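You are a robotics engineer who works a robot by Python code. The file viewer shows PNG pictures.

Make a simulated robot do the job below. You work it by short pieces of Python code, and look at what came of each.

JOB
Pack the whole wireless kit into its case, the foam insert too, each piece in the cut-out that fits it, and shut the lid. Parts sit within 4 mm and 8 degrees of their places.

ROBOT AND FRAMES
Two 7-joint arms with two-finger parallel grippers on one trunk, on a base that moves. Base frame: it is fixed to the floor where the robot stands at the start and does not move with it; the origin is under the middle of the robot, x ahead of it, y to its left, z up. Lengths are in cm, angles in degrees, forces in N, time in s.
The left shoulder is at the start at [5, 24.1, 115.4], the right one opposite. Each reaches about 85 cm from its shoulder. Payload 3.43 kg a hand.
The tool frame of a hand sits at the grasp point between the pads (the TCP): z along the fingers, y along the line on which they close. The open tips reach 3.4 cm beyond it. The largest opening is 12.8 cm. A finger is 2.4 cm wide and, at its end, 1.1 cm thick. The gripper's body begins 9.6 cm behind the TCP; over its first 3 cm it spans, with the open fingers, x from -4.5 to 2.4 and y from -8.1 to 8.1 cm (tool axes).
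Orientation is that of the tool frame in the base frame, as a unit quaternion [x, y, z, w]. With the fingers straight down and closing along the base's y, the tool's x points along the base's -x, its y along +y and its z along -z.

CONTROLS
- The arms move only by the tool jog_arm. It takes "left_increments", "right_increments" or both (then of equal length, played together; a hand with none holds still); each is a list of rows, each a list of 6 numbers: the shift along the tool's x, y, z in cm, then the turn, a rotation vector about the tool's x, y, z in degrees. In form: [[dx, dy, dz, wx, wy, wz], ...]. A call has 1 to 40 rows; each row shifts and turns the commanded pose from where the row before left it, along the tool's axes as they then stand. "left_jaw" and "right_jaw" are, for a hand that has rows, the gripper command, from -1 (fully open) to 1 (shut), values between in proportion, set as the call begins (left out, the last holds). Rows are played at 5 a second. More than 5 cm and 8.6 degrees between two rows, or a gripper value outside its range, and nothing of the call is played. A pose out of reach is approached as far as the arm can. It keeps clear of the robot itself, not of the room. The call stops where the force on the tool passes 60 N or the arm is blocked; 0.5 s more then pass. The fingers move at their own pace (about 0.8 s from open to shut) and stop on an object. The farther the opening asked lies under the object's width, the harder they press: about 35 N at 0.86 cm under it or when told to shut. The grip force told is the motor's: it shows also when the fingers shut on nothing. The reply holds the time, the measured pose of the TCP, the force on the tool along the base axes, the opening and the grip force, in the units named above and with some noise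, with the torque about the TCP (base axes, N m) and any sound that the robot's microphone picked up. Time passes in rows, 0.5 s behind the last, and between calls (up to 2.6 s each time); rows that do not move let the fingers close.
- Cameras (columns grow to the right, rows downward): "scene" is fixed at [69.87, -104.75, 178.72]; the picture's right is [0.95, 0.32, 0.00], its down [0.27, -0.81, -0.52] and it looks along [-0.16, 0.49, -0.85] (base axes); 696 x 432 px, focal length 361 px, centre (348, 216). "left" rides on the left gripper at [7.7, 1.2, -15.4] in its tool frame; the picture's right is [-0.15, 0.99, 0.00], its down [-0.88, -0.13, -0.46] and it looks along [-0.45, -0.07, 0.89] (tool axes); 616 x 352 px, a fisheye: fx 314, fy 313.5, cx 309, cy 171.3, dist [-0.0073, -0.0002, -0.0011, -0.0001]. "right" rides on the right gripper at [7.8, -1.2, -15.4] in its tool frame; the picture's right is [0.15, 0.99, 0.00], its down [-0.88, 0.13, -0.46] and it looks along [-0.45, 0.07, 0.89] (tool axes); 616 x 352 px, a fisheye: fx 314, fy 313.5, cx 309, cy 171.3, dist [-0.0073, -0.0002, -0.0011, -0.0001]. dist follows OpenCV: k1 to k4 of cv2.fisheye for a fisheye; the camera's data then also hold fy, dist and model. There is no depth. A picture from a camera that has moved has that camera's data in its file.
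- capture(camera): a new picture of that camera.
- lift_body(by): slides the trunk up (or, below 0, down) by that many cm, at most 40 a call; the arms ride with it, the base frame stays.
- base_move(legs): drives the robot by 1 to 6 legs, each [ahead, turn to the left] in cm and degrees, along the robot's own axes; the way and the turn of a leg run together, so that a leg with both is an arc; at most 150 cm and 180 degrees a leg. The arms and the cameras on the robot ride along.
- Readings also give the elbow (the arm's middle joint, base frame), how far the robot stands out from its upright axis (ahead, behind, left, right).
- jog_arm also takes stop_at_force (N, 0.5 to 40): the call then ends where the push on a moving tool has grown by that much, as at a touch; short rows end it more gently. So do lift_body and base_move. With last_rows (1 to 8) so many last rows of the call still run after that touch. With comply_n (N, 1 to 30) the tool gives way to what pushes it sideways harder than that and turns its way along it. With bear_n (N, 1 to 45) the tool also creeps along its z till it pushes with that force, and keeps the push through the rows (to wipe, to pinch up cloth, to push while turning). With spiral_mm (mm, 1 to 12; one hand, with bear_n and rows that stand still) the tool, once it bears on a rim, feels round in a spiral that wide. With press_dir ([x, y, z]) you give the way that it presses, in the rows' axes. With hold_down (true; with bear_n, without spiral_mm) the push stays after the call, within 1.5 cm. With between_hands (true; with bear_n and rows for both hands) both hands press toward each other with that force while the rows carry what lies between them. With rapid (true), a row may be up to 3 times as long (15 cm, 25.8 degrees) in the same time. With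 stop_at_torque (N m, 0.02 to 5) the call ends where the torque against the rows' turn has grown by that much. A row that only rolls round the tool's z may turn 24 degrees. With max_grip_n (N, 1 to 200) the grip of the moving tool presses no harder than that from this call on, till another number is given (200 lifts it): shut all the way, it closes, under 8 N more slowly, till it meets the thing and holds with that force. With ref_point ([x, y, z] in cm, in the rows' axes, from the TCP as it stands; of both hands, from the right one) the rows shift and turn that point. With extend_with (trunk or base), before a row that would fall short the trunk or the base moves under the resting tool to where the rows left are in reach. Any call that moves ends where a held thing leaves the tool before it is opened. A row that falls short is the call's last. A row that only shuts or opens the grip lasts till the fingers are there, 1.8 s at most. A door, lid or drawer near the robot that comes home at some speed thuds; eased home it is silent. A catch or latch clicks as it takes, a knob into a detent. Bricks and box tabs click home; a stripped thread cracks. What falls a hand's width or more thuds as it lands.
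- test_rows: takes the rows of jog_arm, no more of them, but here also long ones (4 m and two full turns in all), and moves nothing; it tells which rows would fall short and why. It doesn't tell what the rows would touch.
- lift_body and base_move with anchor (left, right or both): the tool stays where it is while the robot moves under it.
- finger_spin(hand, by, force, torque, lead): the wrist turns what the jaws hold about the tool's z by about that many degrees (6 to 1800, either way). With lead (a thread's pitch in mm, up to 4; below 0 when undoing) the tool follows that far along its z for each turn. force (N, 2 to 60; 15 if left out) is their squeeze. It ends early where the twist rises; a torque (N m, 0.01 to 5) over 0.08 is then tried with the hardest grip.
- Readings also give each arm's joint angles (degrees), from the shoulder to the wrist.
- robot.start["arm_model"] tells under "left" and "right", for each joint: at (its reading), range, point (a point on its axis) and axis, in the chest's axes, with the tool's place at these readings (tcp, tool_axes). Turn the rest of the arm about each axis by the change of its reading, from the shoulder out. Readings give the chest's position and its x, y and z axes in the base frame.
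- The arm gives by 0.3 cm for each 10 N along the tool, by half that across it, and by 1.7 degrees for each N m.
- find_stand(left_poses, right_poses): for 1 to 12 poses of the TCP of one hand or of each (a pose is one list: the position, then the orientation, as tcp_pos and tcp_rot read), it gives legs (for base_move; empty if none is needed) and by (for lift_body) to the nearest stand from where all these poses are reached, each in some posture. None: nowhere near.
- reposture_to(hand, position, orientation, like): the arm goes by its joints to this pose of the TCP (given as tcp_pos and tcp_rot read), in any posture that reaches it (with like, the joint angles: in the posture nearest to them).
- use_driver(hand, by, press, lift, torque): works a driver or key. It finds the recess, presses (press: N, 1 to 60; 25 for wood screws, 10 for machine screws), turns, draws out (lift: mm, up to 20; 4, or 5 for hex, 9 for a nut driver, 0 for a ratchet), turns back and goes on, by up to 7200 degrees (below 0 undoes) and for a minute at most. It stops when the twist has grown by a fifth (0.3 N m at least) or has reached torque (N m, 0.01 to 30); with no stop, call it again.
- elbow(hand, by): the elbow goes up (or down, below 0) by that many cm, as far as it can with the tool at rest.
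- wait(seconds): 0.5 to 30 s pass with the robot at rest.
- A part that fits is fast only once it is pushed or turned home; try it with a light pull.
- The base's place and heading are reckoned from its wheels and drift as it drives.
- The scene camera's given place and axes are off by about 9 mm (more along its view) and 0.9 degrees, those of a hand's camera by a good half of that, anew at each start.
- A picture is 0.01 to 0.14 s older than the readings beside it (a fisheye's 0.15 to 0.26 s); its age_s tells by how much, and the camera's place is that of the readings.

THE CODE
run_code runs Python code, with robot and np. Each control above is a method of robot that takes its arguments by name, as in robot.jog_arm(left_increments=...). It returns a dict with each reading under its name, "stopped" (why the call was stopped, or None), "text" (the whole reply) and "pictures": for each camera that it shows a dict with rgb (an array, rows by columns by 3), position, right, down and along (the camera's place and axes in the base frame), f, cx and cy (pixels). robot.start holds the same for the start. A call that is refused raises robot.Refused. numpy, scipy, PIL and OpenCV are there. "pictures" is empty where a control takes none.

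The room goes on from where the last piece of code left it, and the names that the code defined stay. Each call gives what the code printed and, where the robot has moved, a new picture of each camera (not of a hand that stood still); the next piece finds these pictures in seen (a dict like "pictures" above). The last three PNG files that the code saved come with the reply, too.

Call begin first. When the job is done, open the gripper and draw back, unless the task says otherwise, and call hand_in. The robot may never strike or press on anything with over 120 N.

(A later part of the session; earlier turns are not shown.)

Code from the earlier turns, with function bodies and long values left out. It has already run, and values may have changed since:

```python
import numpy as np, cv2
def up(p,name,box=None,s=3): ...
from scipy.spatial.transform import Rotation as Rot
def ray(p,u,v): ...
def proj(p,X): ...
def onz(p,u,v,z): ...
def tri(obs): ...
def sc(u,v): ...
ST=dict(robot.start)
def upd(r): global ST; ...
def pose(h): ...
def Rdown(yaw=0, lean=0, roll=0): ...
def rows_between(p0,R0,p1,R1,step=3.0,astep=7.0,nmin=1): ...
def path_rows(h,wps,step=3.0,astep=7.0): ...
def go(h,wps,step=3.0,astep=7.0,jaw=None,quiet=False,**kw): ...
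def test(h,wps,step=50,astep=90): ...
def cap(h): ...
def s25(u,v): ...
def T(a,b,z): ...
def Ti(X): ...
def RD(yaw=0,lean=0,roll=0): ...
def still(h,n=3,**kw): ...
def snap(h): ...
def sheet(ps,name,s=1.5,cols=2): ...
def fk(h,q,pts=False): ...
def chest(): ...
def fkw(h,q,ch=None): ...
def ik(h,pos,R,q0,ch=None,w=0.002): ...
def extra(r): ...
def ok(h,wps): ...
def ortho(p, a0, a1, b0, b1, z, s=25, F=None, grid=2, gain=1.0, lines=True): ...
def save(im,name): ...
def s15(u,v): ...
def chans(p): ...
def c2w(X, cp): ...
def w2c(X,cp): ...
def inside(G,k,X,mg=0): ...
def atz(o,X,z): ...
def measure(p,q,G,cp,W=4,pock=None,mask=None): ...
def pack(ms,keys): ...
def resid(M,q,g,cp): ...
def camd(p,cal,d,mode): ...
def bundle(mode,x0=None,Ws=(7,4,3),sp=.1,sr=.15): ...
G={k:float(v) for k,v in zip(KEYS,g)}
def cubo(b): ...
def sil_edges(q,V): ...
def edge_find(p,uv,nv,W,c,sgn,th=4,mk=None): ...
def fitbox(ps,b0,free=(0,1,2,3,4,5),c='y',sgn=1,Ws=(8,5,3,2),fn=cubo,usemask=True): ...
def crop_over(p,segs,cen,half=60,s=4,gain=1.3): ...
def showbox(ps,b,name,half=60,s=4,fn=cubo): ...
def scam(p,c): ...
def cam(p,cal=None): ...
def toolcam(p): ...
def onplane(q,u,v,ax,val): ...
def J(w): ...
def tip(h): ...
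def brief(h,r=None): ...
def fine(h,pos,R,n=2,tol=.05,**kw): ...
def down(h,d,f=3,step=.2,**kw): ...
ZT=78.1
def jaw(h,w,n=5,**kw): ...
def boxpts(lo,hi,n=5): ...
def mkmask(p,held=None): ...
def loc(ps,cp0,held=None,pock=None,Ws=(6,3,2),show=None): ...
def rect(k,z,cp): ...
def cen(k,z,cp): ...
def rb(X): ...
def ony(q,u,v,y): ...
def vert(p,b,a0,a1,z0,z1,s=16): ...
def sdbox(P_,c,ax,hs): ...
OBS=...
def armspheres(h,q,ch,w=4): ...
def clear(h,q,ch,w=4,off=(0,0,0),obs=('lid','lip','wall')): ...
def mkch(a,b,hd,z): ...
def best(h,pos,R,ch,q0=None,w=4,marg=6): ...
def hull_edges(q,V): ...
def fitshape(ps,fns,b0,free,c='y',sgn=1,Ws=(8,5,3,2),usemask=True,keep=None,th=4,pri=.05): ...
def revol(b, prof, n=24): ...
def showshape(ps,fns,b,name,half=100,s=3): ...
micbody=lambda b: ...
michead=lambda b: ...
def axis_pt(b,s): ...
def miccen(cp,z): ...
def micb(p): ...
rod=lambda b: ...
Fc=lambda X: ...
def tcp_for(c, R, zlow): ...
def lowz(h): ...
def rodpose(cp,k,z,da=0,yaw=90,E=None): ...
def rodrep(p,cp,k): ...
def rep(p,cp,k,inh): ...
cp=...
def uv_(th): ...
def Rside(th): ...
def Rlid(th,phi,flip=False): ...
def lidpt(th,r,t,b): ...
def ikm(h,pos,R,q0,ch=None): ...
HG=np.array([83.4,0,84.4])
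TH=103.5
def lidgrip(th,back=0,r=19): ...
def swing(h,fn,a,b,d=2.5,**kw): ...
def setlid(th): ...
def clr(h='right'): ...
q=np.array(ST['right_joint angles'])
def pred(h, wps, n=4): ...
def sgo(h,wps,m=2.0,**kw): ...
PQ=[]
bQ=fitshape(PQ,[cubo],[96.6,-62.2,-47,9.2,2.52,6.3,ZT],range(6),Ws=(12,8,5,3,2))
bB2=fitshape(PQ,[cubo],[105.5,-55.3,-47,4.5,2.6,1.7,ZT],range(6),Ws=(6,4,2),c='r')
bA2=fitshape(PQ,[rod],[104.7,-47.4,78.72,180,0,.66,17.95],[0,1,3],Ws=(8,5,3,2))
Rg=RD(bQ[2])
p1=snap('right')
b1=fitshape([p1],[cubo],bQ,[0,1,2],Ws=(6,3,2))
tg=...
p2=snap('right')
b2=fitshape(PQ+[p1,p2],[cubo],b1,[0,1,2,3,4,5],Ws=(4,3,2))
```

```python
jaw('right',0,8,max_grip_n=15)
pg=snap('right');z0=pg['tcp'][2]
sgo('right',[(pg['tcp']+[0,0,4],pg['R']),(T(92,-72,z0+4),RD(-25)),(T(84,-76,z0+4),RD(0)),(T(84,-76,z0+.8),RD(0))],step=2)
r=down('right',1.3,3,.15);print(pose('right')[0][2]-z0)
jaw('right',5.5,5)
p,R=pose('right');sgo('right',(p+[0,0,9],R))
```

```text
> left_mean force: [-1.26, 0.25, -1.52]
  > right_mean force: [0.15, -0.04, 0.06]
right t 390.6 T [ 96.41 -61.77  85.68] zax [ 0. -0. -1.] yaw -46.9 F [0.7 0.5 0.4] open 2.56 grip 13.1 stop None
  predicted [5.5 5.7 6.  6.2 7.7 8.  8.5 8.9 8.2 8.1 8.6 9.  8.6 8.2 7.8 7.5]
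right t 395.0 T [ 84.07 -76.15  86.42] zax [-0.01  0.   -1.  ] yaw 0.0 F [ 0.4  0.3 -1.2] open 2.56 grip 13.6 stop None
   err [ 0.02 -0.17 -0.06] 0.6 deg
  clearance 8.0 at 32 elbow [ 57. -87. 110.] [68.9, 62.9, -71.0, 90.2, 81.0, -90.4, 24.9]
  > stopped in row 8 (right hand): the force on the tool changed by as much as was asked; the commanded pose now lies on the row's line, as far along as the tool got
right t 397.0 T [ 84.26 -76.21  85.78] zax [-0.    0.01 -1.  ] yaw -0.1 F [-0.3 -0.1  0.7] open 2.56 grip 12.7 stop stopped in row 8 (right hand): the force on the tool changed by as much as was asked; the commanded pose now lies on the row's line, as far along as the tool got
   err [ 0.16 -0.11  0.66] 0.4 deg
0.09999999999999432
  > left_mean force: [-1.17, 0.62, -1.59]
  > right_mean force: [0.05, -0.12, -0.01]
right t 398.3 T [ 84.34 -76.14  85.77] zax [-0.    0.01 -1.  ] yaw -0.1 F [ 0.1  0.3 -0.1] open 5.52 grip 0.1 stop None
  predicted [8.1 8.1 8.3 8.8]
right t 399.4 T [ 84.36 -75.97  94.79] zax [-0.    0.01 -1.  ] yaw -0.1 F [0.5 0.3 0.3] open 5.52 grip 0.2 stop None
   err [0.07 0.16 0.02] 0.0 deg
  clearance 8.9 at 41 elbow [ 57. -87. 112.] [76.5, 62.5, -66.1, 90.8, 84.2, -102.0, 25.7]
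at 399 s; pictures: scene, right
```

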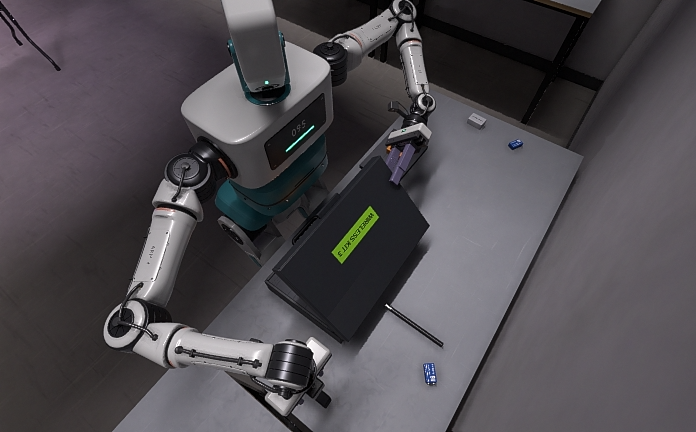

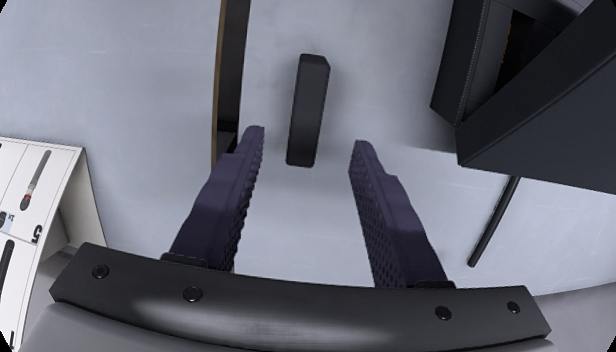

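```python
Rg=RD(bB2[2]+90+1,27);c=T(bB2[0]+.1,bB2[1]-.13,ZT+.9)
tg=tcp_for(c,Rg,ZT+.25)
sgo('right',[(T(95,-66,95),RD(25,18))],jaw=J(7.5))
r=upd(robot.elbow(hand='right',by=6));extra(r);clr()
print(pred('right',[(tg+[0,0,6],Rg),(tg,Rg)]))
sgo('right',[(tg+[0,0,6],Rg)])
p1=snap('right');b1=fitshape([p1]+PQ,[cubo],bB2,range(6),Ws=(6,4,2),c='r');showbox([p1],b1,'o1.png',50,6)
```

```text
predicted [7.4 7.1 7.9 9.4]
right t 400.8 T [ 94.95 -65.92  95.07] zax [ 0.28  0.13 -0.95] yaw 25.4 F [-0.9 -0.4  0.1] open 7.59 grip 0.0 stop None
   err [-0.03  0.09  0.07] 0.5 deg
  clearance 9.0 at 41 elbow [ 62. -83. 111.] [75.8, 49.7, -65.2, 85.6, 77.7, -85.3, 6.3]
  clearance 9.0 at 41 elbow [ 62. -84. 117.] [93.7, 52.0, -91.6, 85.7, 89.9, -73.8, 7.8]
  predicted [ 9.8 11.1  9.7  7.2  7.2  6.8  6.3  5.7]
5.745165763531511
  predicted [ 9.8 11.1  9.7  7.2]
right t 403.6 T [104.02 -56.77  87.69] zax [ 0.35  0.29 -0.89] yaw 39.6 F [ 0.1 -0.2  0.5] open 7.59 grip 0.0 stop None
   err [-0.19 -0.03 -0.23] 0.3 deg
  clearance 7.4 at 37 elbow [ 68. -76. 112.] [82.5, 33.0, -89.2, 61.5, 92.1, -57.7, -13.9]
fit [105.33 -55.57 -51.5    4.44   2.45   1.63  78.1 ] n 80 med 0.12
at 405 s; pictures: scene, right, o1.png
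```

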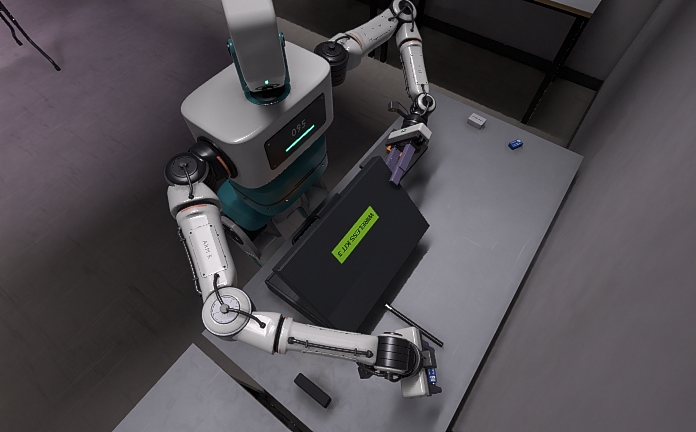

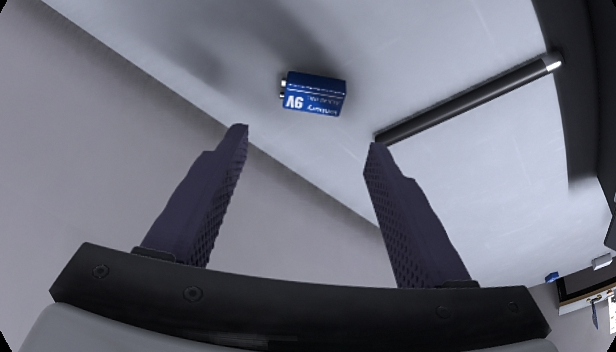

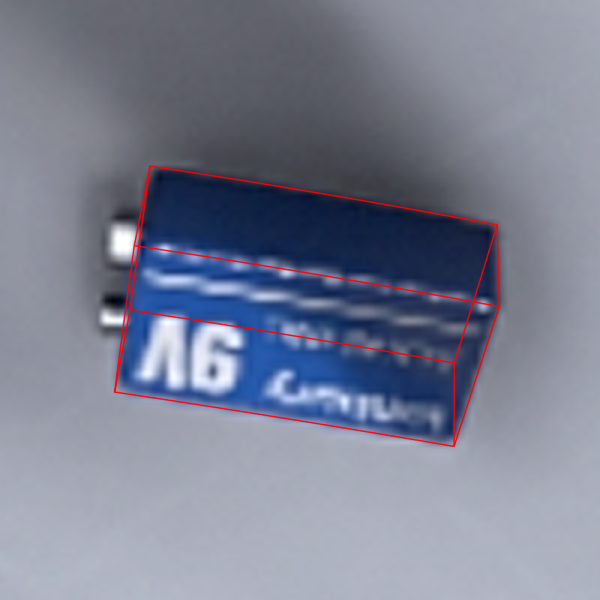

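```python
Rg=RD(b1[2]+90,27);hd=np.radians(b1[2]+90);ax=np.radians(b1[2])
tp=T(b1[0]+.15*np.cos(ax)+.32*np.cos(hd),b1[1]+.15*np.sin(ax)+.32*np.sin(hd),ZT+.15+1.2*np.sin(np.radians(27)))
tg=tp-Rg.apply([0,0,3.4])
sgo('right',[(tg+[0,0,.6],Rg)],step=1,stop_at_force=3);go('right',(tg,Rg),step=.15,stop_at_force=3);print(lowz('right'))
jaw('right',0,8,max_grip_n=12)
pg=snap('right');z0=pg['tcp'][2]
go('right',(pg['tcp']+[0,0,4],pg['R']),step=1.5);p3=snap('right')
save(np.hstack([cv2.resize(p['rgb'][60:240,220:400],None,fx=4,fy=4,interpolation=cv2.INTER_CUBIC) for p in(pg,p3)]),'o1.png')
```

```text
predicted [7.3 6.8 6.3 5.7]
right t 407.2 T [104.49 -56.55  82.59] zax [ 0.36  0.28 -0.89] yaw 38.6 F [ 0.5 -0.6  0.2] open 7.59 grip 0.0 stop None
   err [-0.01 -0.1   0.17] 0.4 deg
  clearance 5.8 at 5 elbow [ 69. -74. 110.] [77.6, 29.8, -90.6, 56.0, 91.8, -52.2, -15.8]
right t 408.7 T [104.43 -56.42  81.59] zax [ 0.35  0.29 -0.89] yaw 38.7 F [-0.2  0.7  1. ] open 7.59 grip 0.0 stop None
   err [-0.03  0.04 -0.23] 0.3 deg
77.99634763410347
  > left_mean force: [-1.21, 0.35, -1.63]
  > right_mean force: [0.05, 0.01, 0.17]
right t 412.5 T [104.34 -56.48  81.68] zax [ 0.35  0.29 -0.89] yaw 38.3 F [-0.5  0.7  0.5] open 4.77 grip 9.3 stop None
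right t 414.5 T [104.41 -56.45  85.75] zax [ 0.35  0.28 -0.89] yaw 38.3 F [ 0.3  0.3 -0.5] open 4.77 grip 9.7 stop None
   err [0.07 0.01 0.07] 0.1 deg
at 415 s; pictures: scene, right, o1.png
```

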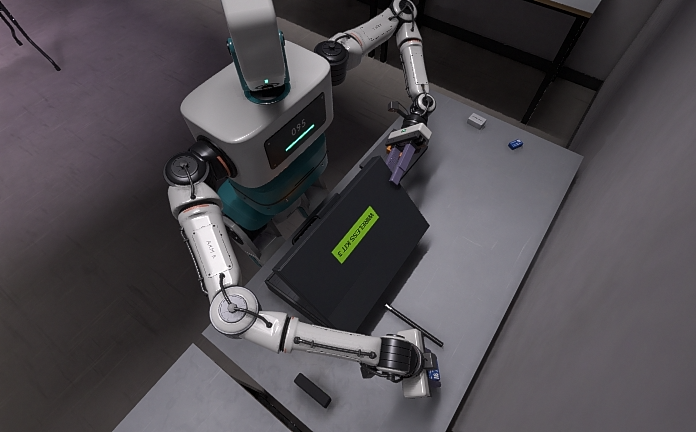

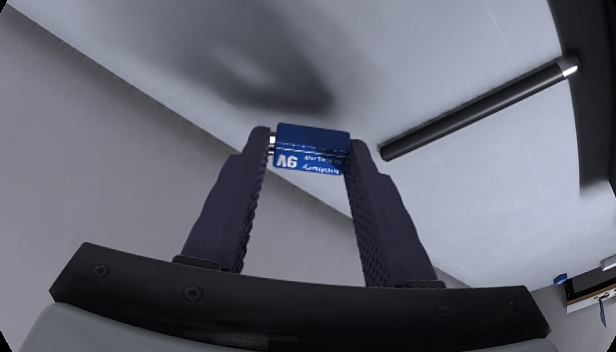

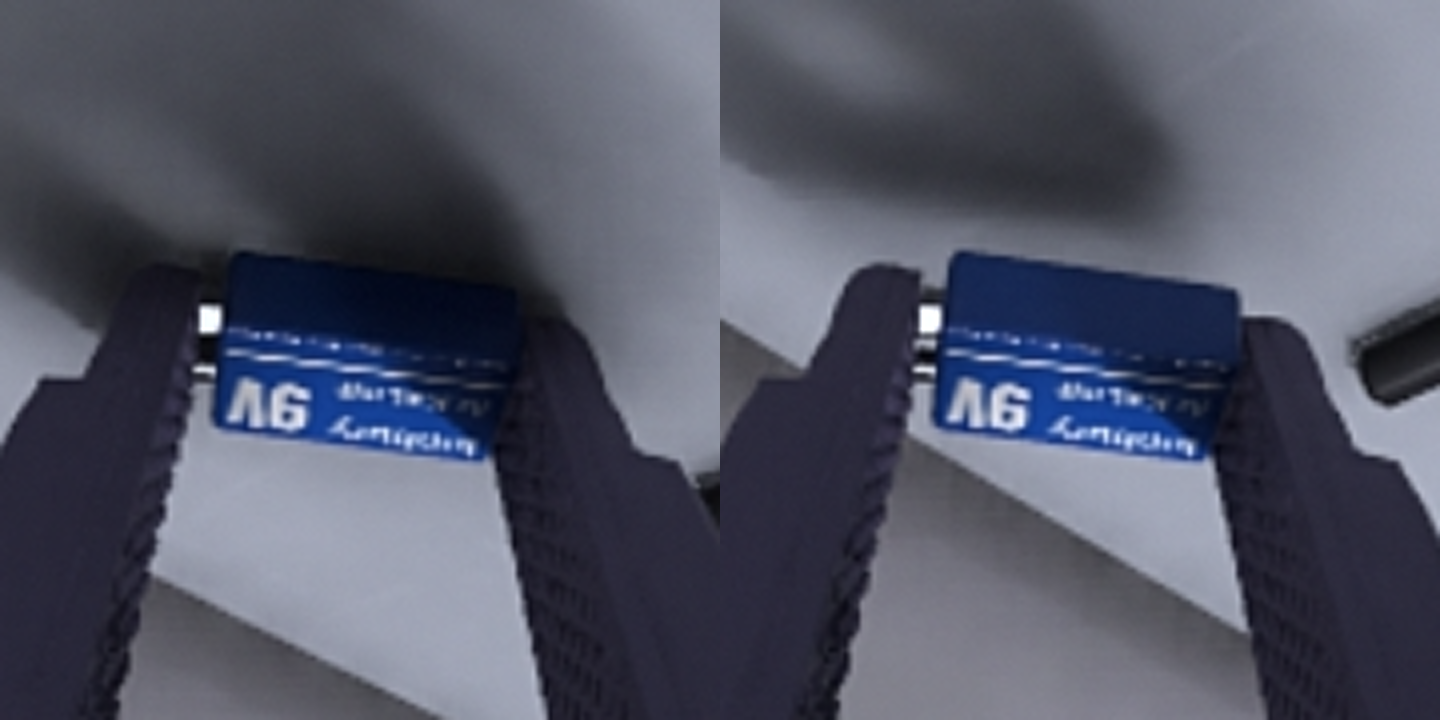

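```python
R=pg['R']
sgo('right',[(T(100,-62,z0+10),R),(T(86,-75,z0+11),R),(T(71,-74,z0+10),R),(T(71,-74,z0+1),R)],step=2.5)
r=down('right',1.5,3,.15);print(pose('right')[0][2]-z0)
jaw('right',6.5,5)
p,R=pose('right');sgo('right',(p+[0,0,12],R))
```

```text
predicted [ 8.7 10.1 11.2 12.1  8.8  6.3  6.2  8.   7.4  7.2  7.3  7.6  8.   8.5  9.2 10.1]
right t 420.4 T [ 71.27 -73.95  82.69] zax [ 0.34  0.29 -0.89] yaw 38.9 F [0.5 1.1 0.5] open 4.77 grip 9.8 stop None
   err [ 0.27 -0.03  0.01] 0.7 deg
  clearance 10.2 at 32 elbow [ 37. -91. 116.] [73.2, 100.6, -100.5, 124.7, 86.1, -40.7, -18.7]
  > stopped in row 10 (right hand): the force on the tool changed by as much as was asked; the commanded pose now lies on the row's line, as far along as the tool got
right t 422.9 T [ 71.04 -74.06  81.71] zax [ 0.34  0.29 -0.89] yaw 38.7 F [ 0.2 -1.   0.4] open 4.77 grip 10.3 stop stopped in row 10 (right hand): the force on the tool changed by as much as was asked; the commanded pose now lies on the row's line, as far along as the tool got
   err [-0.25 -0.03  0.52] 0.2 deg
0.029999999999986926
  > left_mean force: [-1.31, 0.65, -1.62]
  > right_mean force: [0.09, -0.11, -0.17]
right t 424.4 T [ 71.03 -74.05  81.71] zax [ 0.34  0.29 -0.89] yaw 38.7 F [-0.1 -0.3 -0.9] open 6.51 grip 0.2 stop None
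  predicted [9.3 8.4 7.8 7.2]
right t 425.7 T [ 70.94 -74.08  93.79] zax [ 0.35  0.29 -0.89] yaw 38.8 F [-0.   0.1  0.3] open 6.51 grip 0.1 stop None
   err [-0.1   0.    0.08] 0.3 deg
  clearance 7.2 at 41 elbow [ 34. -90. 117.] [79.6, 106.9, -82.7, 129.7, 99.6, -60.8, -19.1]
at 426 s; pictures: scene, right
```

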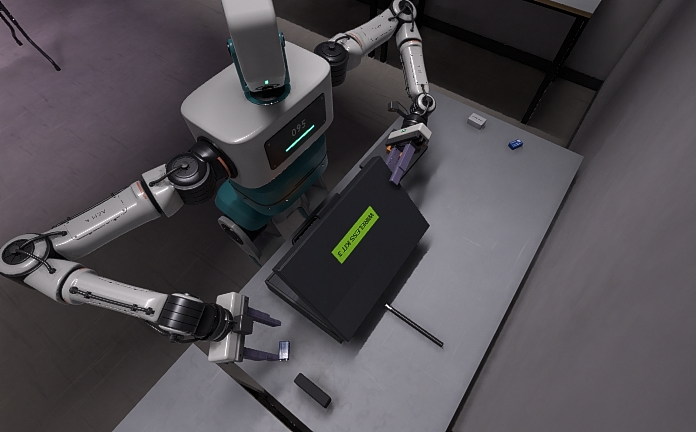

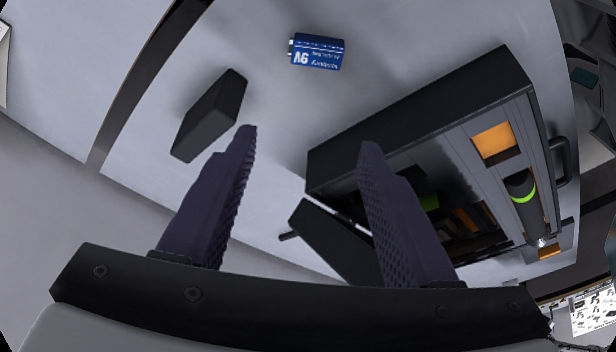

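```python
sgo('right',[(T(80,-76,96),RD(20,15)),(T(95,-66,94),RD(0,5))],jaw=J(4))
r=upd(robot.elbow(hand='right',by=10));extra(r);clr()
bA2r=np.array([*Ti(axis_pt(bA2,17.95)),bA2[3]-180,0,.66,17.95])
Rg=RD(bA2r[3],4);c=axis_pt(bA2r,8.9);tg=tcp_for(c,Rg,ZT+.8)
print(pred('right',[(tg+[0,0,8],Rg),(tg,Rg)]))
sgo('right',[(tg+[0,0,8],Rg)],m=3)
r=upd(robot.elbow(hand='right',by=4));extra(r);clr()
sgo('right',[(tg+[0,0,3],Rg)],m=3)
p1=snap('right');b1=fitshape([p1],[rod],bA2r,[1,3],Ws=(6,4,2))
showshape([p1],[rod],b1,'o1.png',170,3)
```

```text
predicted [6.7 6.8 7.2 7.6 5.9 5.7 7.1 9.8]
right t 428.4 T [ 95.09 -66.22  93.82] zax [ 0.09  0.   -1.  ] yaw -0.2 F [-0.2 -0.6  0.2] open 3.97 grip 0.0 stop None
   err [ 0.02 -0.24 -0.18] 0.3 deg
  clearance 9.9 at 41 elbow [ 66. -79. 114.] [85.8, 40.9, -80.0, 72.2, 82.2, -91.6, 29.9]
  clearance 9.9 at 41 elbow [ 66. -78. 124.] [111.5, 36.6, -124.6, 72.2, 111.0, -71.3, 27.5]
  predicted [9.6 9.3 9.  8.8 8.6 8.4 7.2 5.8]
5.7803295391993625
  predicted [9.6 9.3 9.  8.8]
right t 431.7 T [ 95.01 -47.3   90.31] zax [ 0.07 -0.   -1.  ] yaw -1.0 F [ 0.3 -0.  -0.1] open 3.97 grip 0.0 stop None
   err [-0.28  0.34 -0.07] 0.2 deg
  clearance 8.5 at 37 elbow [ 72. -67. 121.] [103.9, 13.7, -118.9, 66.0, 110.7, -70.6, 46.4]
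  clearance 8.6 at 37 elbow [ 71. -63. 126.] [112.2, 7.3, -137.1, 66.1, 129.6, -61.0, 40.4]
  predicted [8.3 8.4 8.4 7.9]
right t 433.7 T [ 95.45 -47.54  85.65] zax [ 0.07 -0.01 -1.  ] yaw -0.6 F [-1.1  0.1  0. ] open 3.97 grip 0.1 stop None
   err [ 0.07 -0.02  0.27] 0.5 deg
  clearance 8.3 at 24 elbow [ 72. -63. 122.] [104.5, 8.2, -133.1, 63.2, 121.6, -60.1, 42.0]
fit [ 86.74 -47.4   78.72  -0.84   0.     0.66  17.95] n 53 med 0.35
at 435 s; pictures: scene, right, o1.png
```

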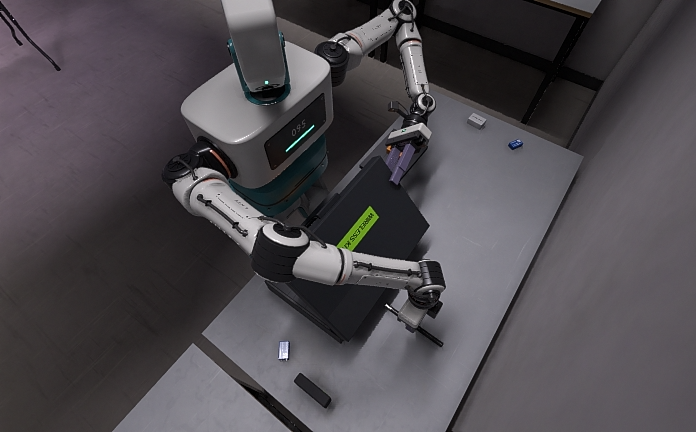

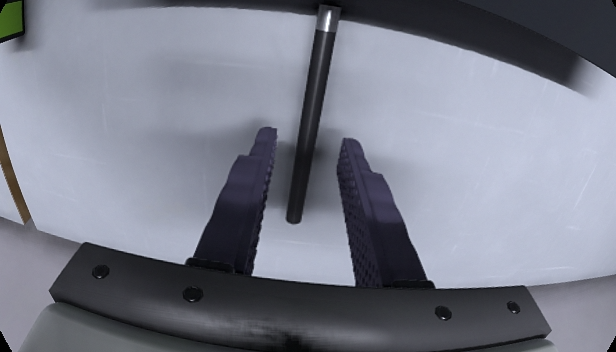

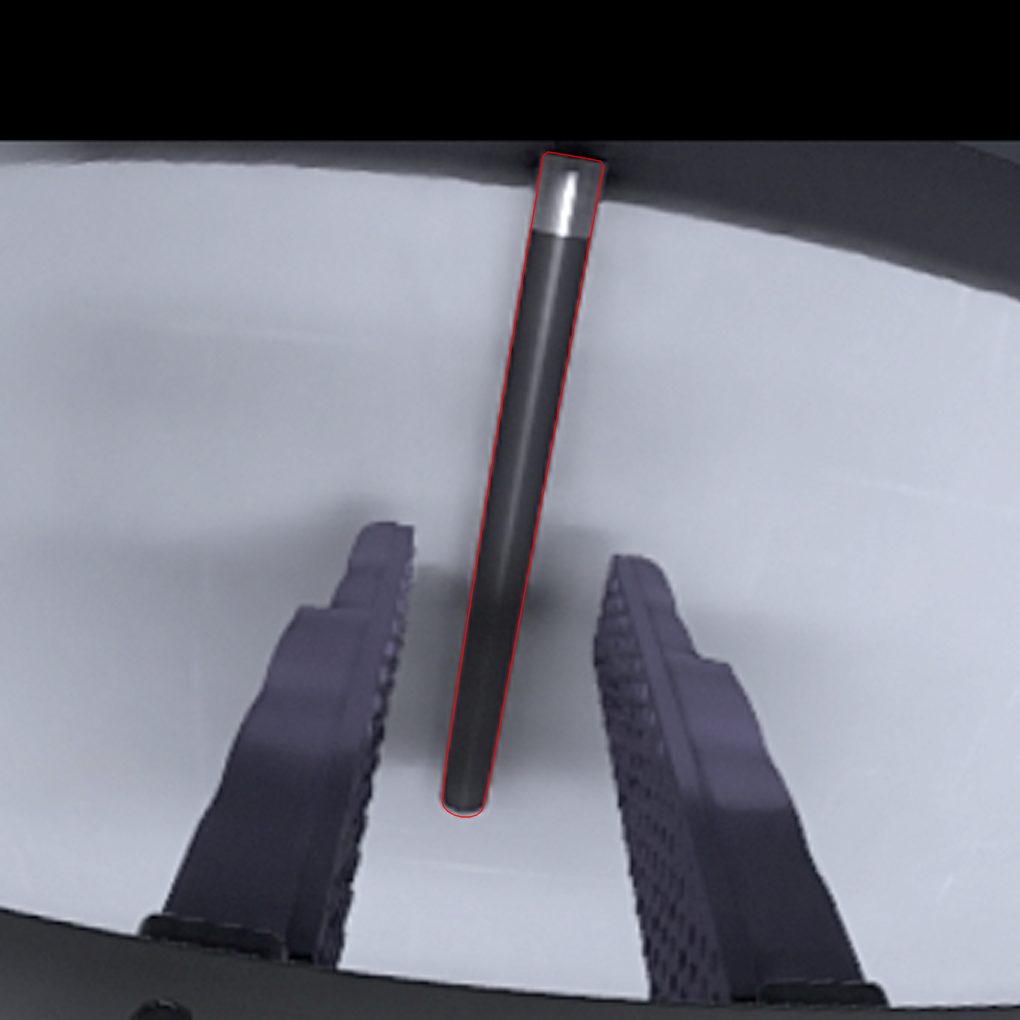

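```python
Rg=RD(b1[3],4);c=axis_pt(b1,8.3);tg=tcp_for(c,Rg,ZT+.7)
sgo('right',[(tg,Rg)],m=3,step=1,stop_at_force=3)
r=down('right',1.3,2.5,.1);zt_=lowz('right');print('low',zt_)
p,R=pose('right');go('right',(p+[0,0,.12],R));print('low',lowz('right'))
p2=snap('right');b2=fitshape([p2],[rod],[*b1[:2],zt_+.66,*b1[3:]],[1,3],Ws=(5,3,2))
jaw('right',0,8,max_grip_n=12)
pg=snap('right');b3=fitshape([pg],[rod],b2,[1,3],Ws=(5,3,2),keep=lambda X,uv,p:uv[1]>45)
go('right',(pg['tcp']+[0,0,2],pg['R']),step=1);clr()
p3=snap('right')
V=rod(b3);save(np.hstack([crop_over(pg,[(V[i],V[j]) for i,j in hull_edges(cam(pg),V)],axis_pt(b3,5),130,3),crop_over(p3,[],axis_pt(b3,5)+[0,0,2],130,3)]),'o1.png')
```

```text
predicted [7.5 6.7 6.  5.3]
right t 436.6 T [ 94.89 -47.4   82.14] zax [ 0.07  0.   -1.  ] yaw -1.0 F [-0.3  0.1 -0.4] open 3.97 grip 0.1 stop None
   err [ 0.14  0.08 -0.14] 0.2 deg
  clearance 5.3 at 24 elbow [ 72. -65. 119.] [98.4, 10.2, -128.1, 63.6, 113.1, -59.4, 45.5]
  > stopped in row 9 (right hand): the force on the tool changed by as much as was asked; the commanded pose now lies on the row's line, as far along as the tool got
right t 438.9 T [ 94.84 -47.51  81.45] zax [ 0.07 -0.   -1.  ] yaw -0.9 F [-0.1  0.1  0.1] open 3.97 grip 0.1 stop stopped in row 9 (right hand): the force on the tool changed by as much as was asked; the commanded pose now lies on the row's line, as far along as the tool got
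   err [-0.09 -0.09  0.61] 0.2 deg
low 77.97313477196663
right t 439.4 T [ 94.88 -47.61  81.61] zax [ 0.07 -0.   -1.  ] yaw -0.9 F [ 0.2 -0.5 -0.3] open 3.97 grip 0.1 stop None
   err [ 0.01 -0.11  0.04] 0.0 deg
low 78.13313477196662
fit [ 86.74 -47.47  78.63  -0.87   0.     0.66  17.95] n 50 med 0.59
  > left_mean force: [-1.54, 0.41, -1.37]
  > right_mean force: [0.0, 0.06, -0.06]
right t 444.2 T [ 94.88 -47.64  81.64] zax [ 0.07 -0.   -1.  ] yaw -0.9 F [0.2 0.4 0.7] open 1.31 grip 9.8 stop None
fit [ 86.74 -47.51  78.63  -0.82   0.     0.66  17.95] n 22 med 0.56
right t 446.3 T [ 94.79 -47.62  83.65] zax [ 0.07 -0.   -1.  ] yaw -0.9 F [ 0.1 -0.5  0.2] open 1.31 grip 9.4 stop None
   err [-0.08  0.05  0.01] 0.1 deg
  clearance 6.2 at 24 elbow [ 72. -66. 119.] [97.8, 12.6, -122.8, 65.2, 108.3, -63.0, 47.1]
at 447 s; pictures: scene, right, o1.png
```

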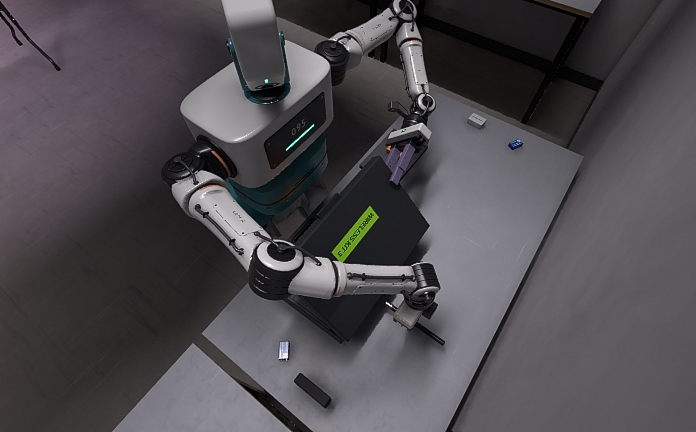

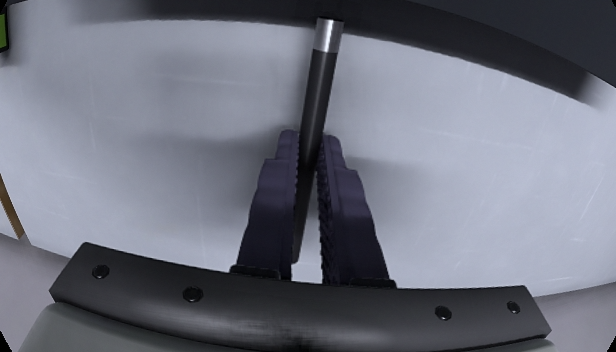

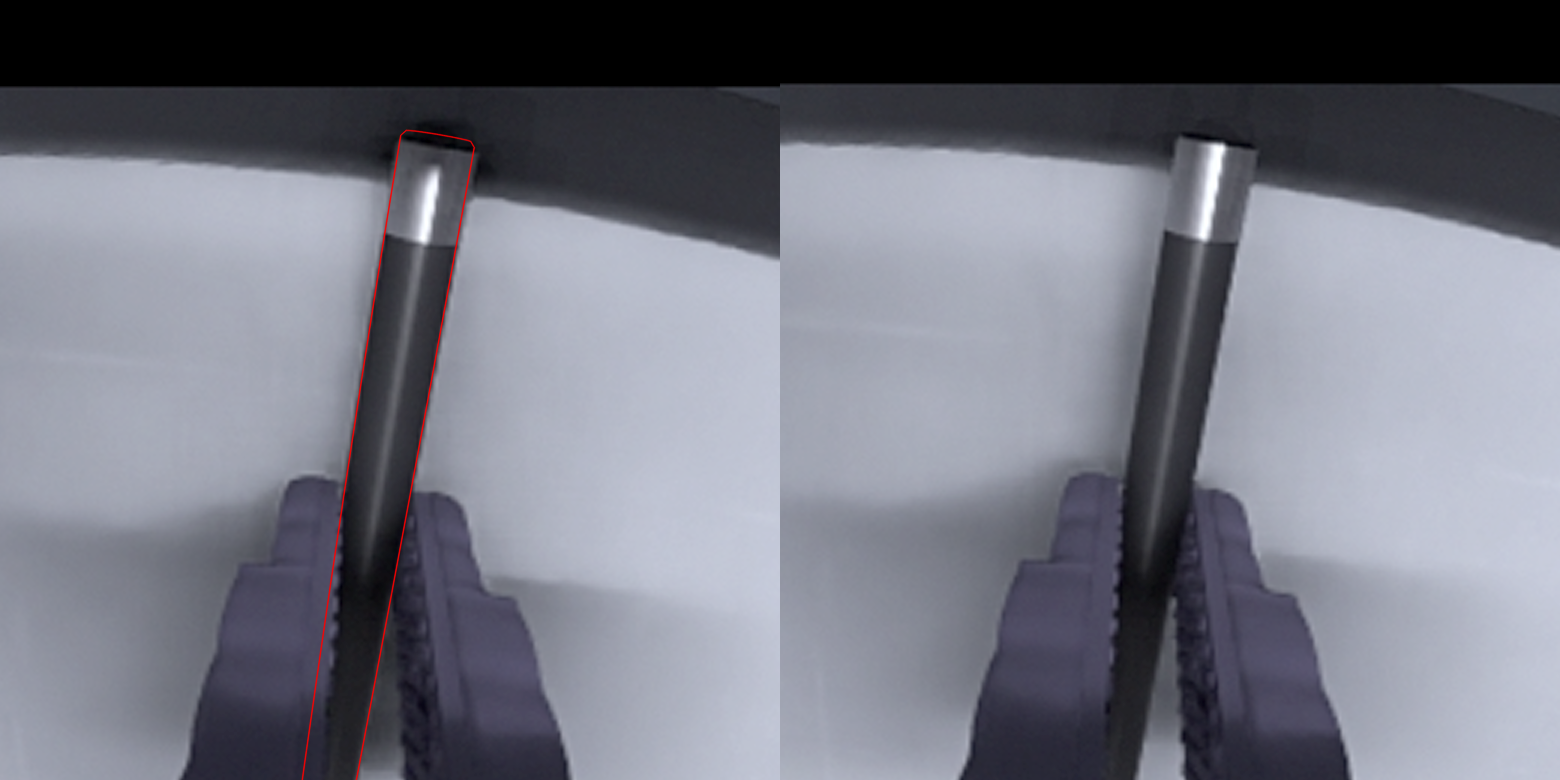

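```python
b3[0]+=.06
E0,E1=[pg['R'].inv().apply(axis_pt(b3,s)-pg['tcp']) for s in(0,17.95)];print(E0,E1)
R=pg['R']
sgo('right',[(T(97,-48,84),R),(T(97,-56,86),R),(T(96,-66,93),R),(T(88,-78,97),R),(T(74,-78,99),R)],m=3,step=2.5)
for a,b in((45,70),(70,95),(95,102)):
    r=swing('left',lidgrip,a,b,2,stop_at_force=8)
    if r['stopped']:break
```

```text
[8.27 0.01 2.44] [-9.64  0.04  3.68]
  predicted [ 6.7  7.2  7.6  7.3  7.9  8.5  9.1  9.5 10.   9.8  9.9 10.4  9.9 10.7 12.2 14.3 13.3 12.6 11.2  9.8]
right t 452.1 T [ 73.91 -78.11  98.78] zax [ 0.07 -0.   -1.  ] yaw -0.9 F [-0.2  0.6 -0.6] open 1.31 grip 10.0 stop None
   err [-0.12 -0.08 -0.22] 0.3 deg
  clearance 9.8 at 32 elbow [ 45. -91. 118.] [130.4, 84.8, -119.4, 115.6, 95.6, -94.6, 30.2]
left t 455.9 T [ 78.18 -22.59 103.68] zax [ 0.09 -0.97 -0.24] yaw 89.9 F [-0.4 -0.1 -0.3] open 4.07 grip 0.6 stop None
   err [ 0.03 -0.08  0.04] 0.2 deg
  mean F [ 0.8 -0.1 -0.2]
left t 460.4 T [ 86.9  -22.48 104.01] zax [-0.02 -0.97 -0.26] yaw 90.0 F [1.5 0.4 0.4] open 4.07 grip 0.3 stop None
   err [ 0.16 -0.01 -0.05] 0.1 deg
  mean F [ 1.8 -0.4  0.9]
left t 462.4 T [ 89.   -22.64 103.55] zax [-0.06 -0.97 -0.25] yaw 89.7 F [1.4 0.3 0.1] open 4.07 grip 0.9 stop None
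   err [-0.15 -0.08  0.04] 0.3 deg
  mean F [ 1.6 -1.8 -0.9]
at 463 s; pictures: scene, right, left
```

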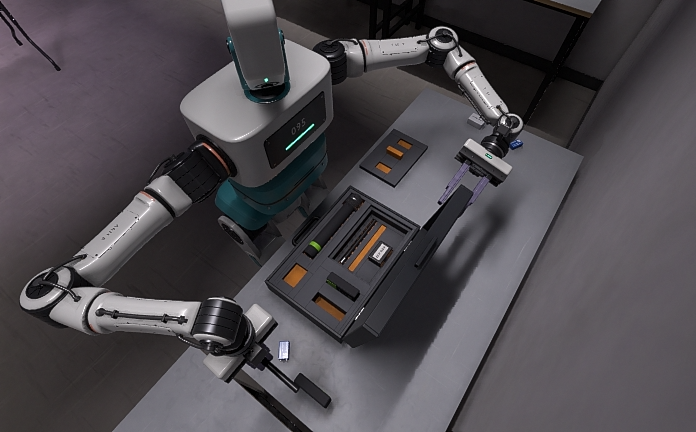

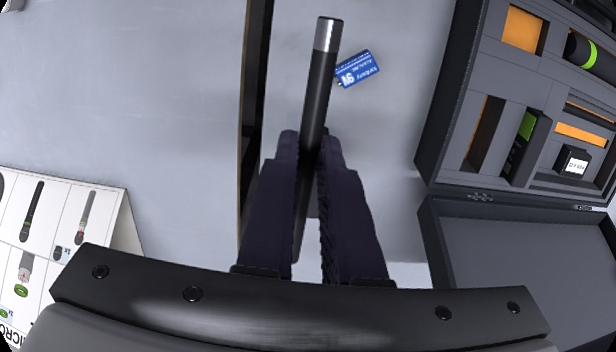

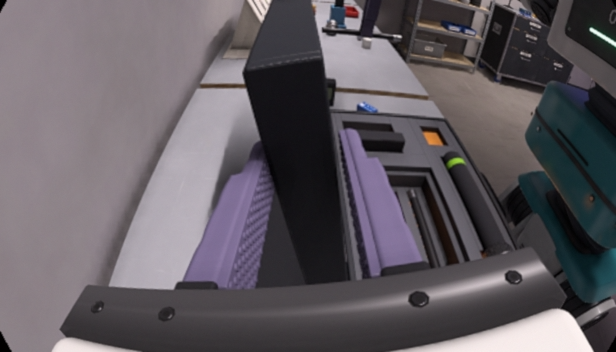

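```python
r=swing('left',lidgrip,102,TH,.5,stop_at_force=4)
jaw('left',8,10)
go('left',lidgrip(TH,7),step=1)
setlid(TH)
wps=[(T(85,-4,103),Rot.from_euler('z',25,degrees=True)*Rlid(100,25)),(T(74,4,100),RD(-30,25)),(T(72,4,100),RD(0,0))]
if ok('left',wps): go('left',wps,jaw=-1)
print(ST['left_joint angles'])
```

```text
left t 463.9 T [ 89.75 -22.41 103.38] zax [-0.06 -0.97 -0.25] yaw 89.8 F [ 0.1 -0.5  0.1] open 4.06 grip 0.2 stop None
   err [0.16 0.06 0.03] 0.2 deg
  mean F [ 0.5 -0.7 -0.3]
  > left_mean force: [0.17, 0.05, -0.2]
  > right_mean force: [0.06, 0.01, -0.16]
left t 467.1 T [ 89.75 -22.4  103.38] zax [-0.06 -0.97 -0.25] yaw 89.9 F [ 0.5  0.6 -1.1] open 7.99 grip 0.0 stop None
left t 469.0 T [ 89.82 -15.77 105.11] zax [-0.06 -0.97 -0.25] yaw 90.2 F [ 0.1  0.  -0.8] open 7.99 grip 0.2 stop None
   err [-0.21  0.05 -0.  ] 0.2 deg
TEST: left hand would fall short: row 11, 12 (row 11: joint 7 at its end (1 is at the shoulder); short by 1.4 cm and 16.0 degrees; another posture of the arm reaches the last pose; with extend_with the robot looks for a place from which the rows are in reach)
[91.0, 55.6, -101.7, 69.1, -8.6, 77.5, -83.3]
at 469 s; pictures: scene, left
```

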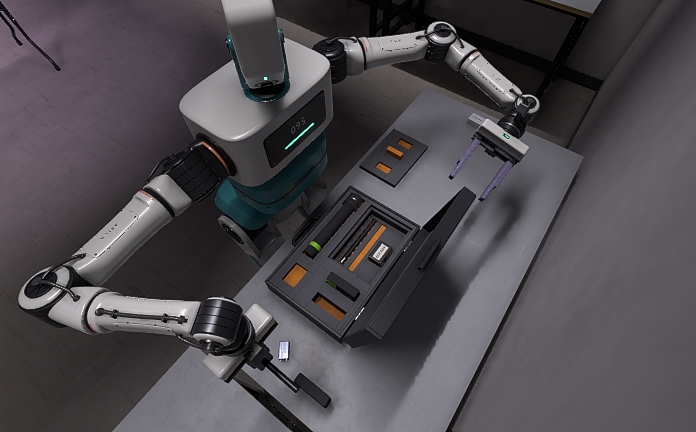

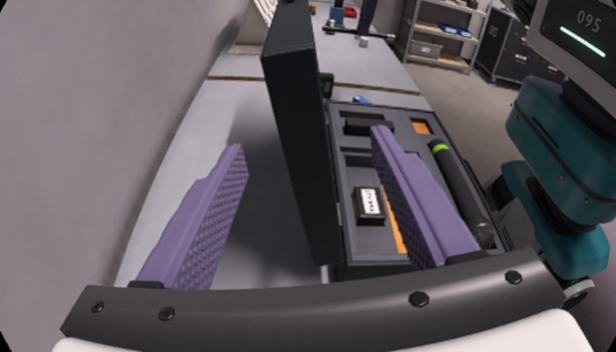

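```python
go('left',(T(88,-2,104),Rot.from_euler('z',25,degrees=True)*Rlid(104,15)),jaw=-1)
r=upd(robot.reposture_to(hand='left',position=T(74,8,104).tolist(),orientation=RD(-30,25).as_quat().tolist(),like=[120,100,-95,115,100,-92,-8]));extra(r);brief('left');print(ST['left_joint angles'])
go('left',(T(72,6,100),RD(0)))
heldA=[((-10,-.8,1.5),(8.8,.8,4.6))]
for yw in(90,-90):
    tg,Rp=rodpose(cp,'s2',88,0,yw);print(yw,ok('right',[(T(72,-62,99),RD(yw/3)),(T(72,-48,97),RD(yw*.9,4)),(tg,Rp),(tg-[0,0,8],Rp)]))
```

```text
left t 470.4 T [ 88.01  -2.23 104.15] zax [ 0.35 -0.9  -0.25] yaw 115.0 F [ 0.8  0.5 -0.3] open 12.79 grip 0.0 stop None
   err [-0.06 -0.22  0.15] 0.3 deg
left t 474.4 T [ 73.99   7.92 104.  ] zax [ 0.37 -0.21 -0.91] yaw -30.1 F [-0.1 -1.1  0.2] open 12.79 grip 0.0 stop None
[114.7, 103.1, -90.8, 117.2, 101.9, -88.8, -12.6]
left t 476.1 T [ 71.86   6.13 100.07] zax [ 0.  0. -1.] yaw 0.3 F [ 0.1  1.3 -0.2] open 12.79 grip 0.0 stop None
   err [-0.09  0.17  0.07] 0.4 deg
90 True
-90 True
at 476 s; pictures: scene, left
```

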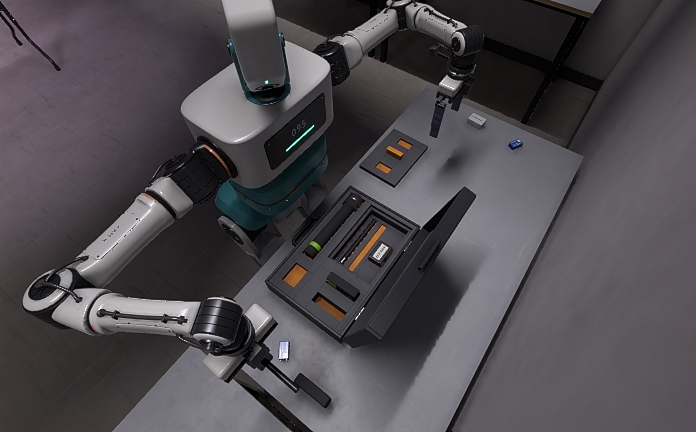

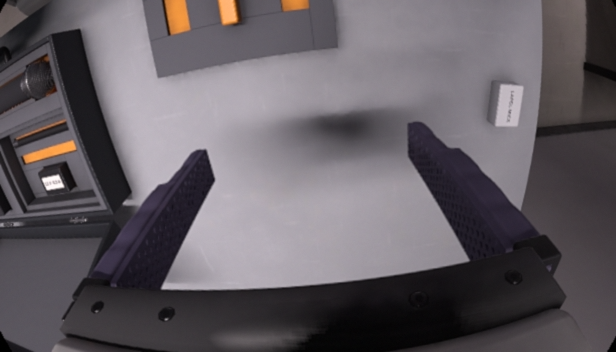

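```python
PK=['s2','ru','rl','p2','ad']
tg,Rp=rodpose(cp,'s2',89,-.05,90)
sgo('right',[(T(71,-64,99),RD(35)),(T(72,-48,97),RD(82,4)),(tg,Rp)])
pr=snap('right');cp=loc(pr,cp,heldA,pock=PK);rodrep(pr,cp,'s2')
tg,Rp=rodpose(cp,'s2',84.5,-.05,90);fine('right',tg,Rp,2)
pr=snap('right');cp=loc(pr,cp,heldA,pock=PK);rodrep(pr,cp,'s2')
tg,Rp=rodpose(cp,'s2',81.2,-.05,90);r=go('right',(tg,Rp),step=.5,stop_at_force=3)
pr=snap('right');cp=loc(pr,cp,heldA,pock=PK);rodrep(pr,cp,'s2')
save(crop_over(pr,rect('s2',G['zl'],cp)+[(pr['tcp']+pr['R'].apply(E0),pr['tcp']+pr['R'].apply(E1))],cen('s2',82,cp),170,3),'o1.png')
```

```text
predicted [15.1 14.1 13.4 13.2 11.6 10.8 10.   9.4  8.9  8.4  7.9  7.4]
right t 480.2 T [ 73.03 -36.61  92.04] zax [ 0.    0.07 -1.  ] yaw 90.2 F [-0.2  0.3  0.2] open 1.31 grip 10.6 stop None
   err [0.39 0.2  0.01] 0.3 deg
  clearance 7.1 at 26 elbow [ 71. -67. 124.] [108.0, 15.5, -108.1, 110.5, 102.3, -68.0, -0.9]
case [-0.07  0.06  0.08  0.06] n 87 med 0.21
ends [ 73.11 -44.79  88.96] [ 73.03 -26.84  89.08] slot a 72.91 b -45.20..-26.77
right t 482.7 T [ 72.9  -36.75  87.67] zax [ 0.    0.07 -1.  ] yaw 90.3 F [ 0.2  0.3 -0.4] open 1.31 grip 9.8 stop None
   err [0.08 0.07 0.1 ] 0.28 deg
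case [-0.06  0.07  0.02  0.15] n 78 med 0.20
ends [ 72.99 -44.9   84.49] [ 72.86 -26.95  84.52] slot a 72.91 b -45.20..-26.77
right t 485.5 T [ 72.84 -36.98  84.25] zax [ 0.    0.07 -1.  ] yaw 89.7 F [ 1.1 -0.5 -0.6] open 1.31 grip 10.2 stop None
   err [-0.04 -0.16 -0.11] 0.3 deg
case [ 0.    0.06 -0.06  0.1 ] n 60 med 0.17
ends [ 72.79 -45.11  81.15] [ 72.83 -27.16  81.16] slot a 72.91 b -45.20..-26.77
at 486 s; pictures: scene, right, o1.png
```

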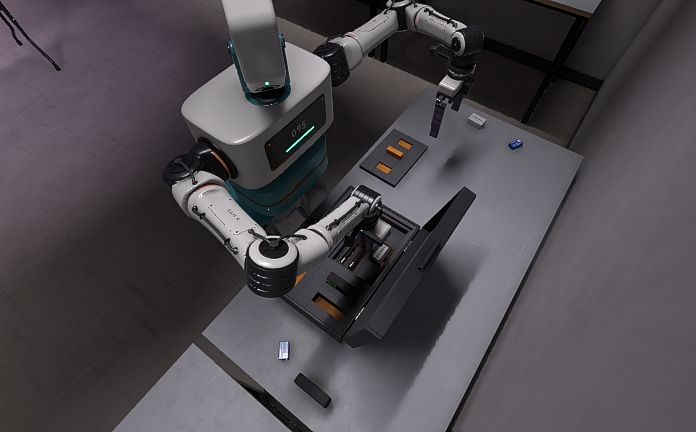

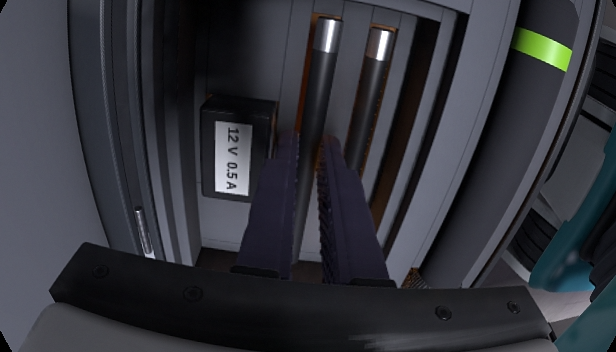

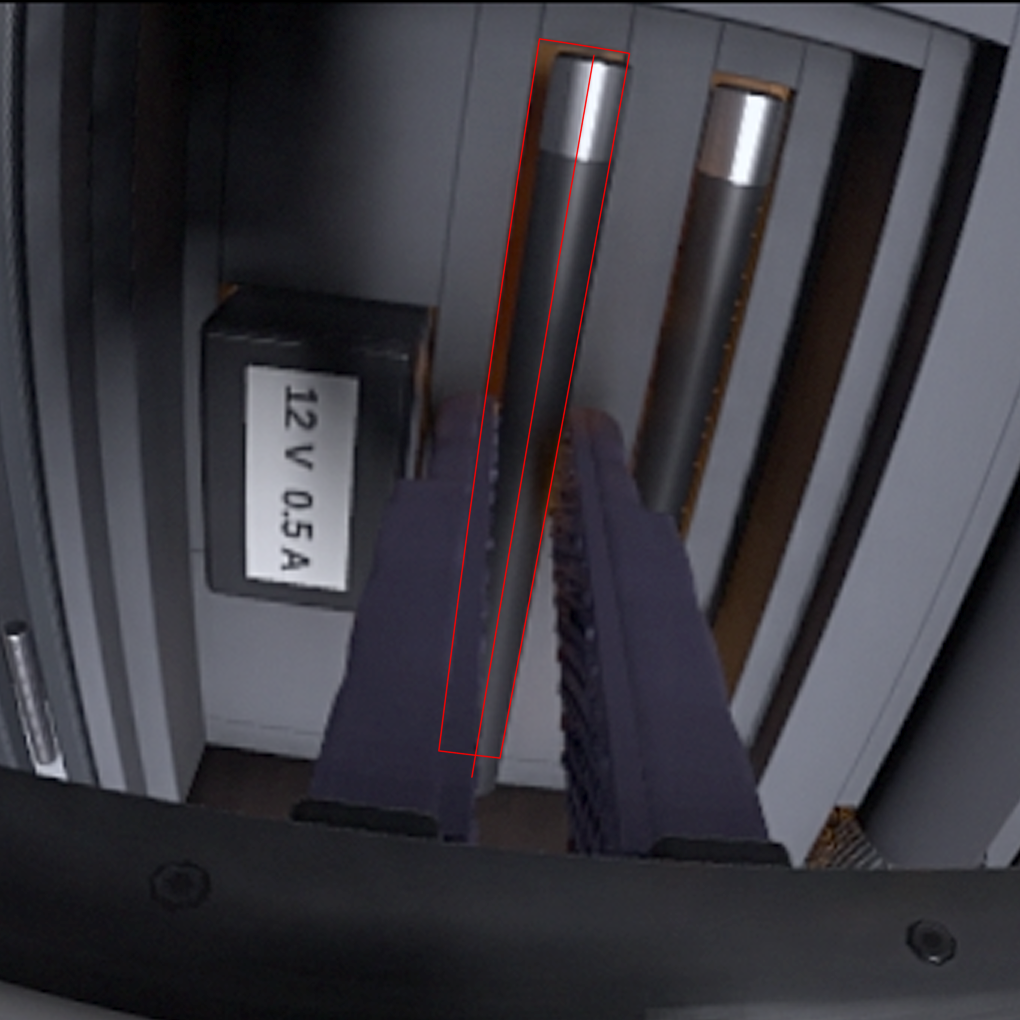

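```python
tg,Rp=rodpose(cp,'s2',80.1,-.03,90);r=go('right',(tg,Rp),step=.1,stop_at_force=3)
pr=snap('right');cp=loc(pr,cp,heldA,pock=PK);rodrep(pr,cp,'s2');print(lowz('right'))
save(crop_over(pr,rect('s2',G['zl'],cp),cen('s2',82,cp),170,3),'o1.png')
```

```text
> stopped in row 10 (right hand): the force on the tool changed by as much as was asked; the commanded pose now lies on the row's line, as far along as the tool got
right t 488.9 T [ 73.01 -36.77  83.55] zax [-0.01  0.06 -1.  ] yaw 90.3 F [0.6 0.9 0.1] open 1.31 grip 9.4 stop stopped in row 10 (right hand): the force on the tool changed by as much as was asked; the commanded pose now lies on the row's line, as far along as the tool got
   err [0.11 0.03 0.35] 0.6 deg
case [-0.04  0.01  0.03  0.08] n 59 med 0.20
ends [ 72.94 -44.91  80.47] [ 72.81 -26.96  80.37] slot a 72.91 b -45.20..-26.77
80.03452259173922
at 490 s; pictures: scene, right, o1.png
```

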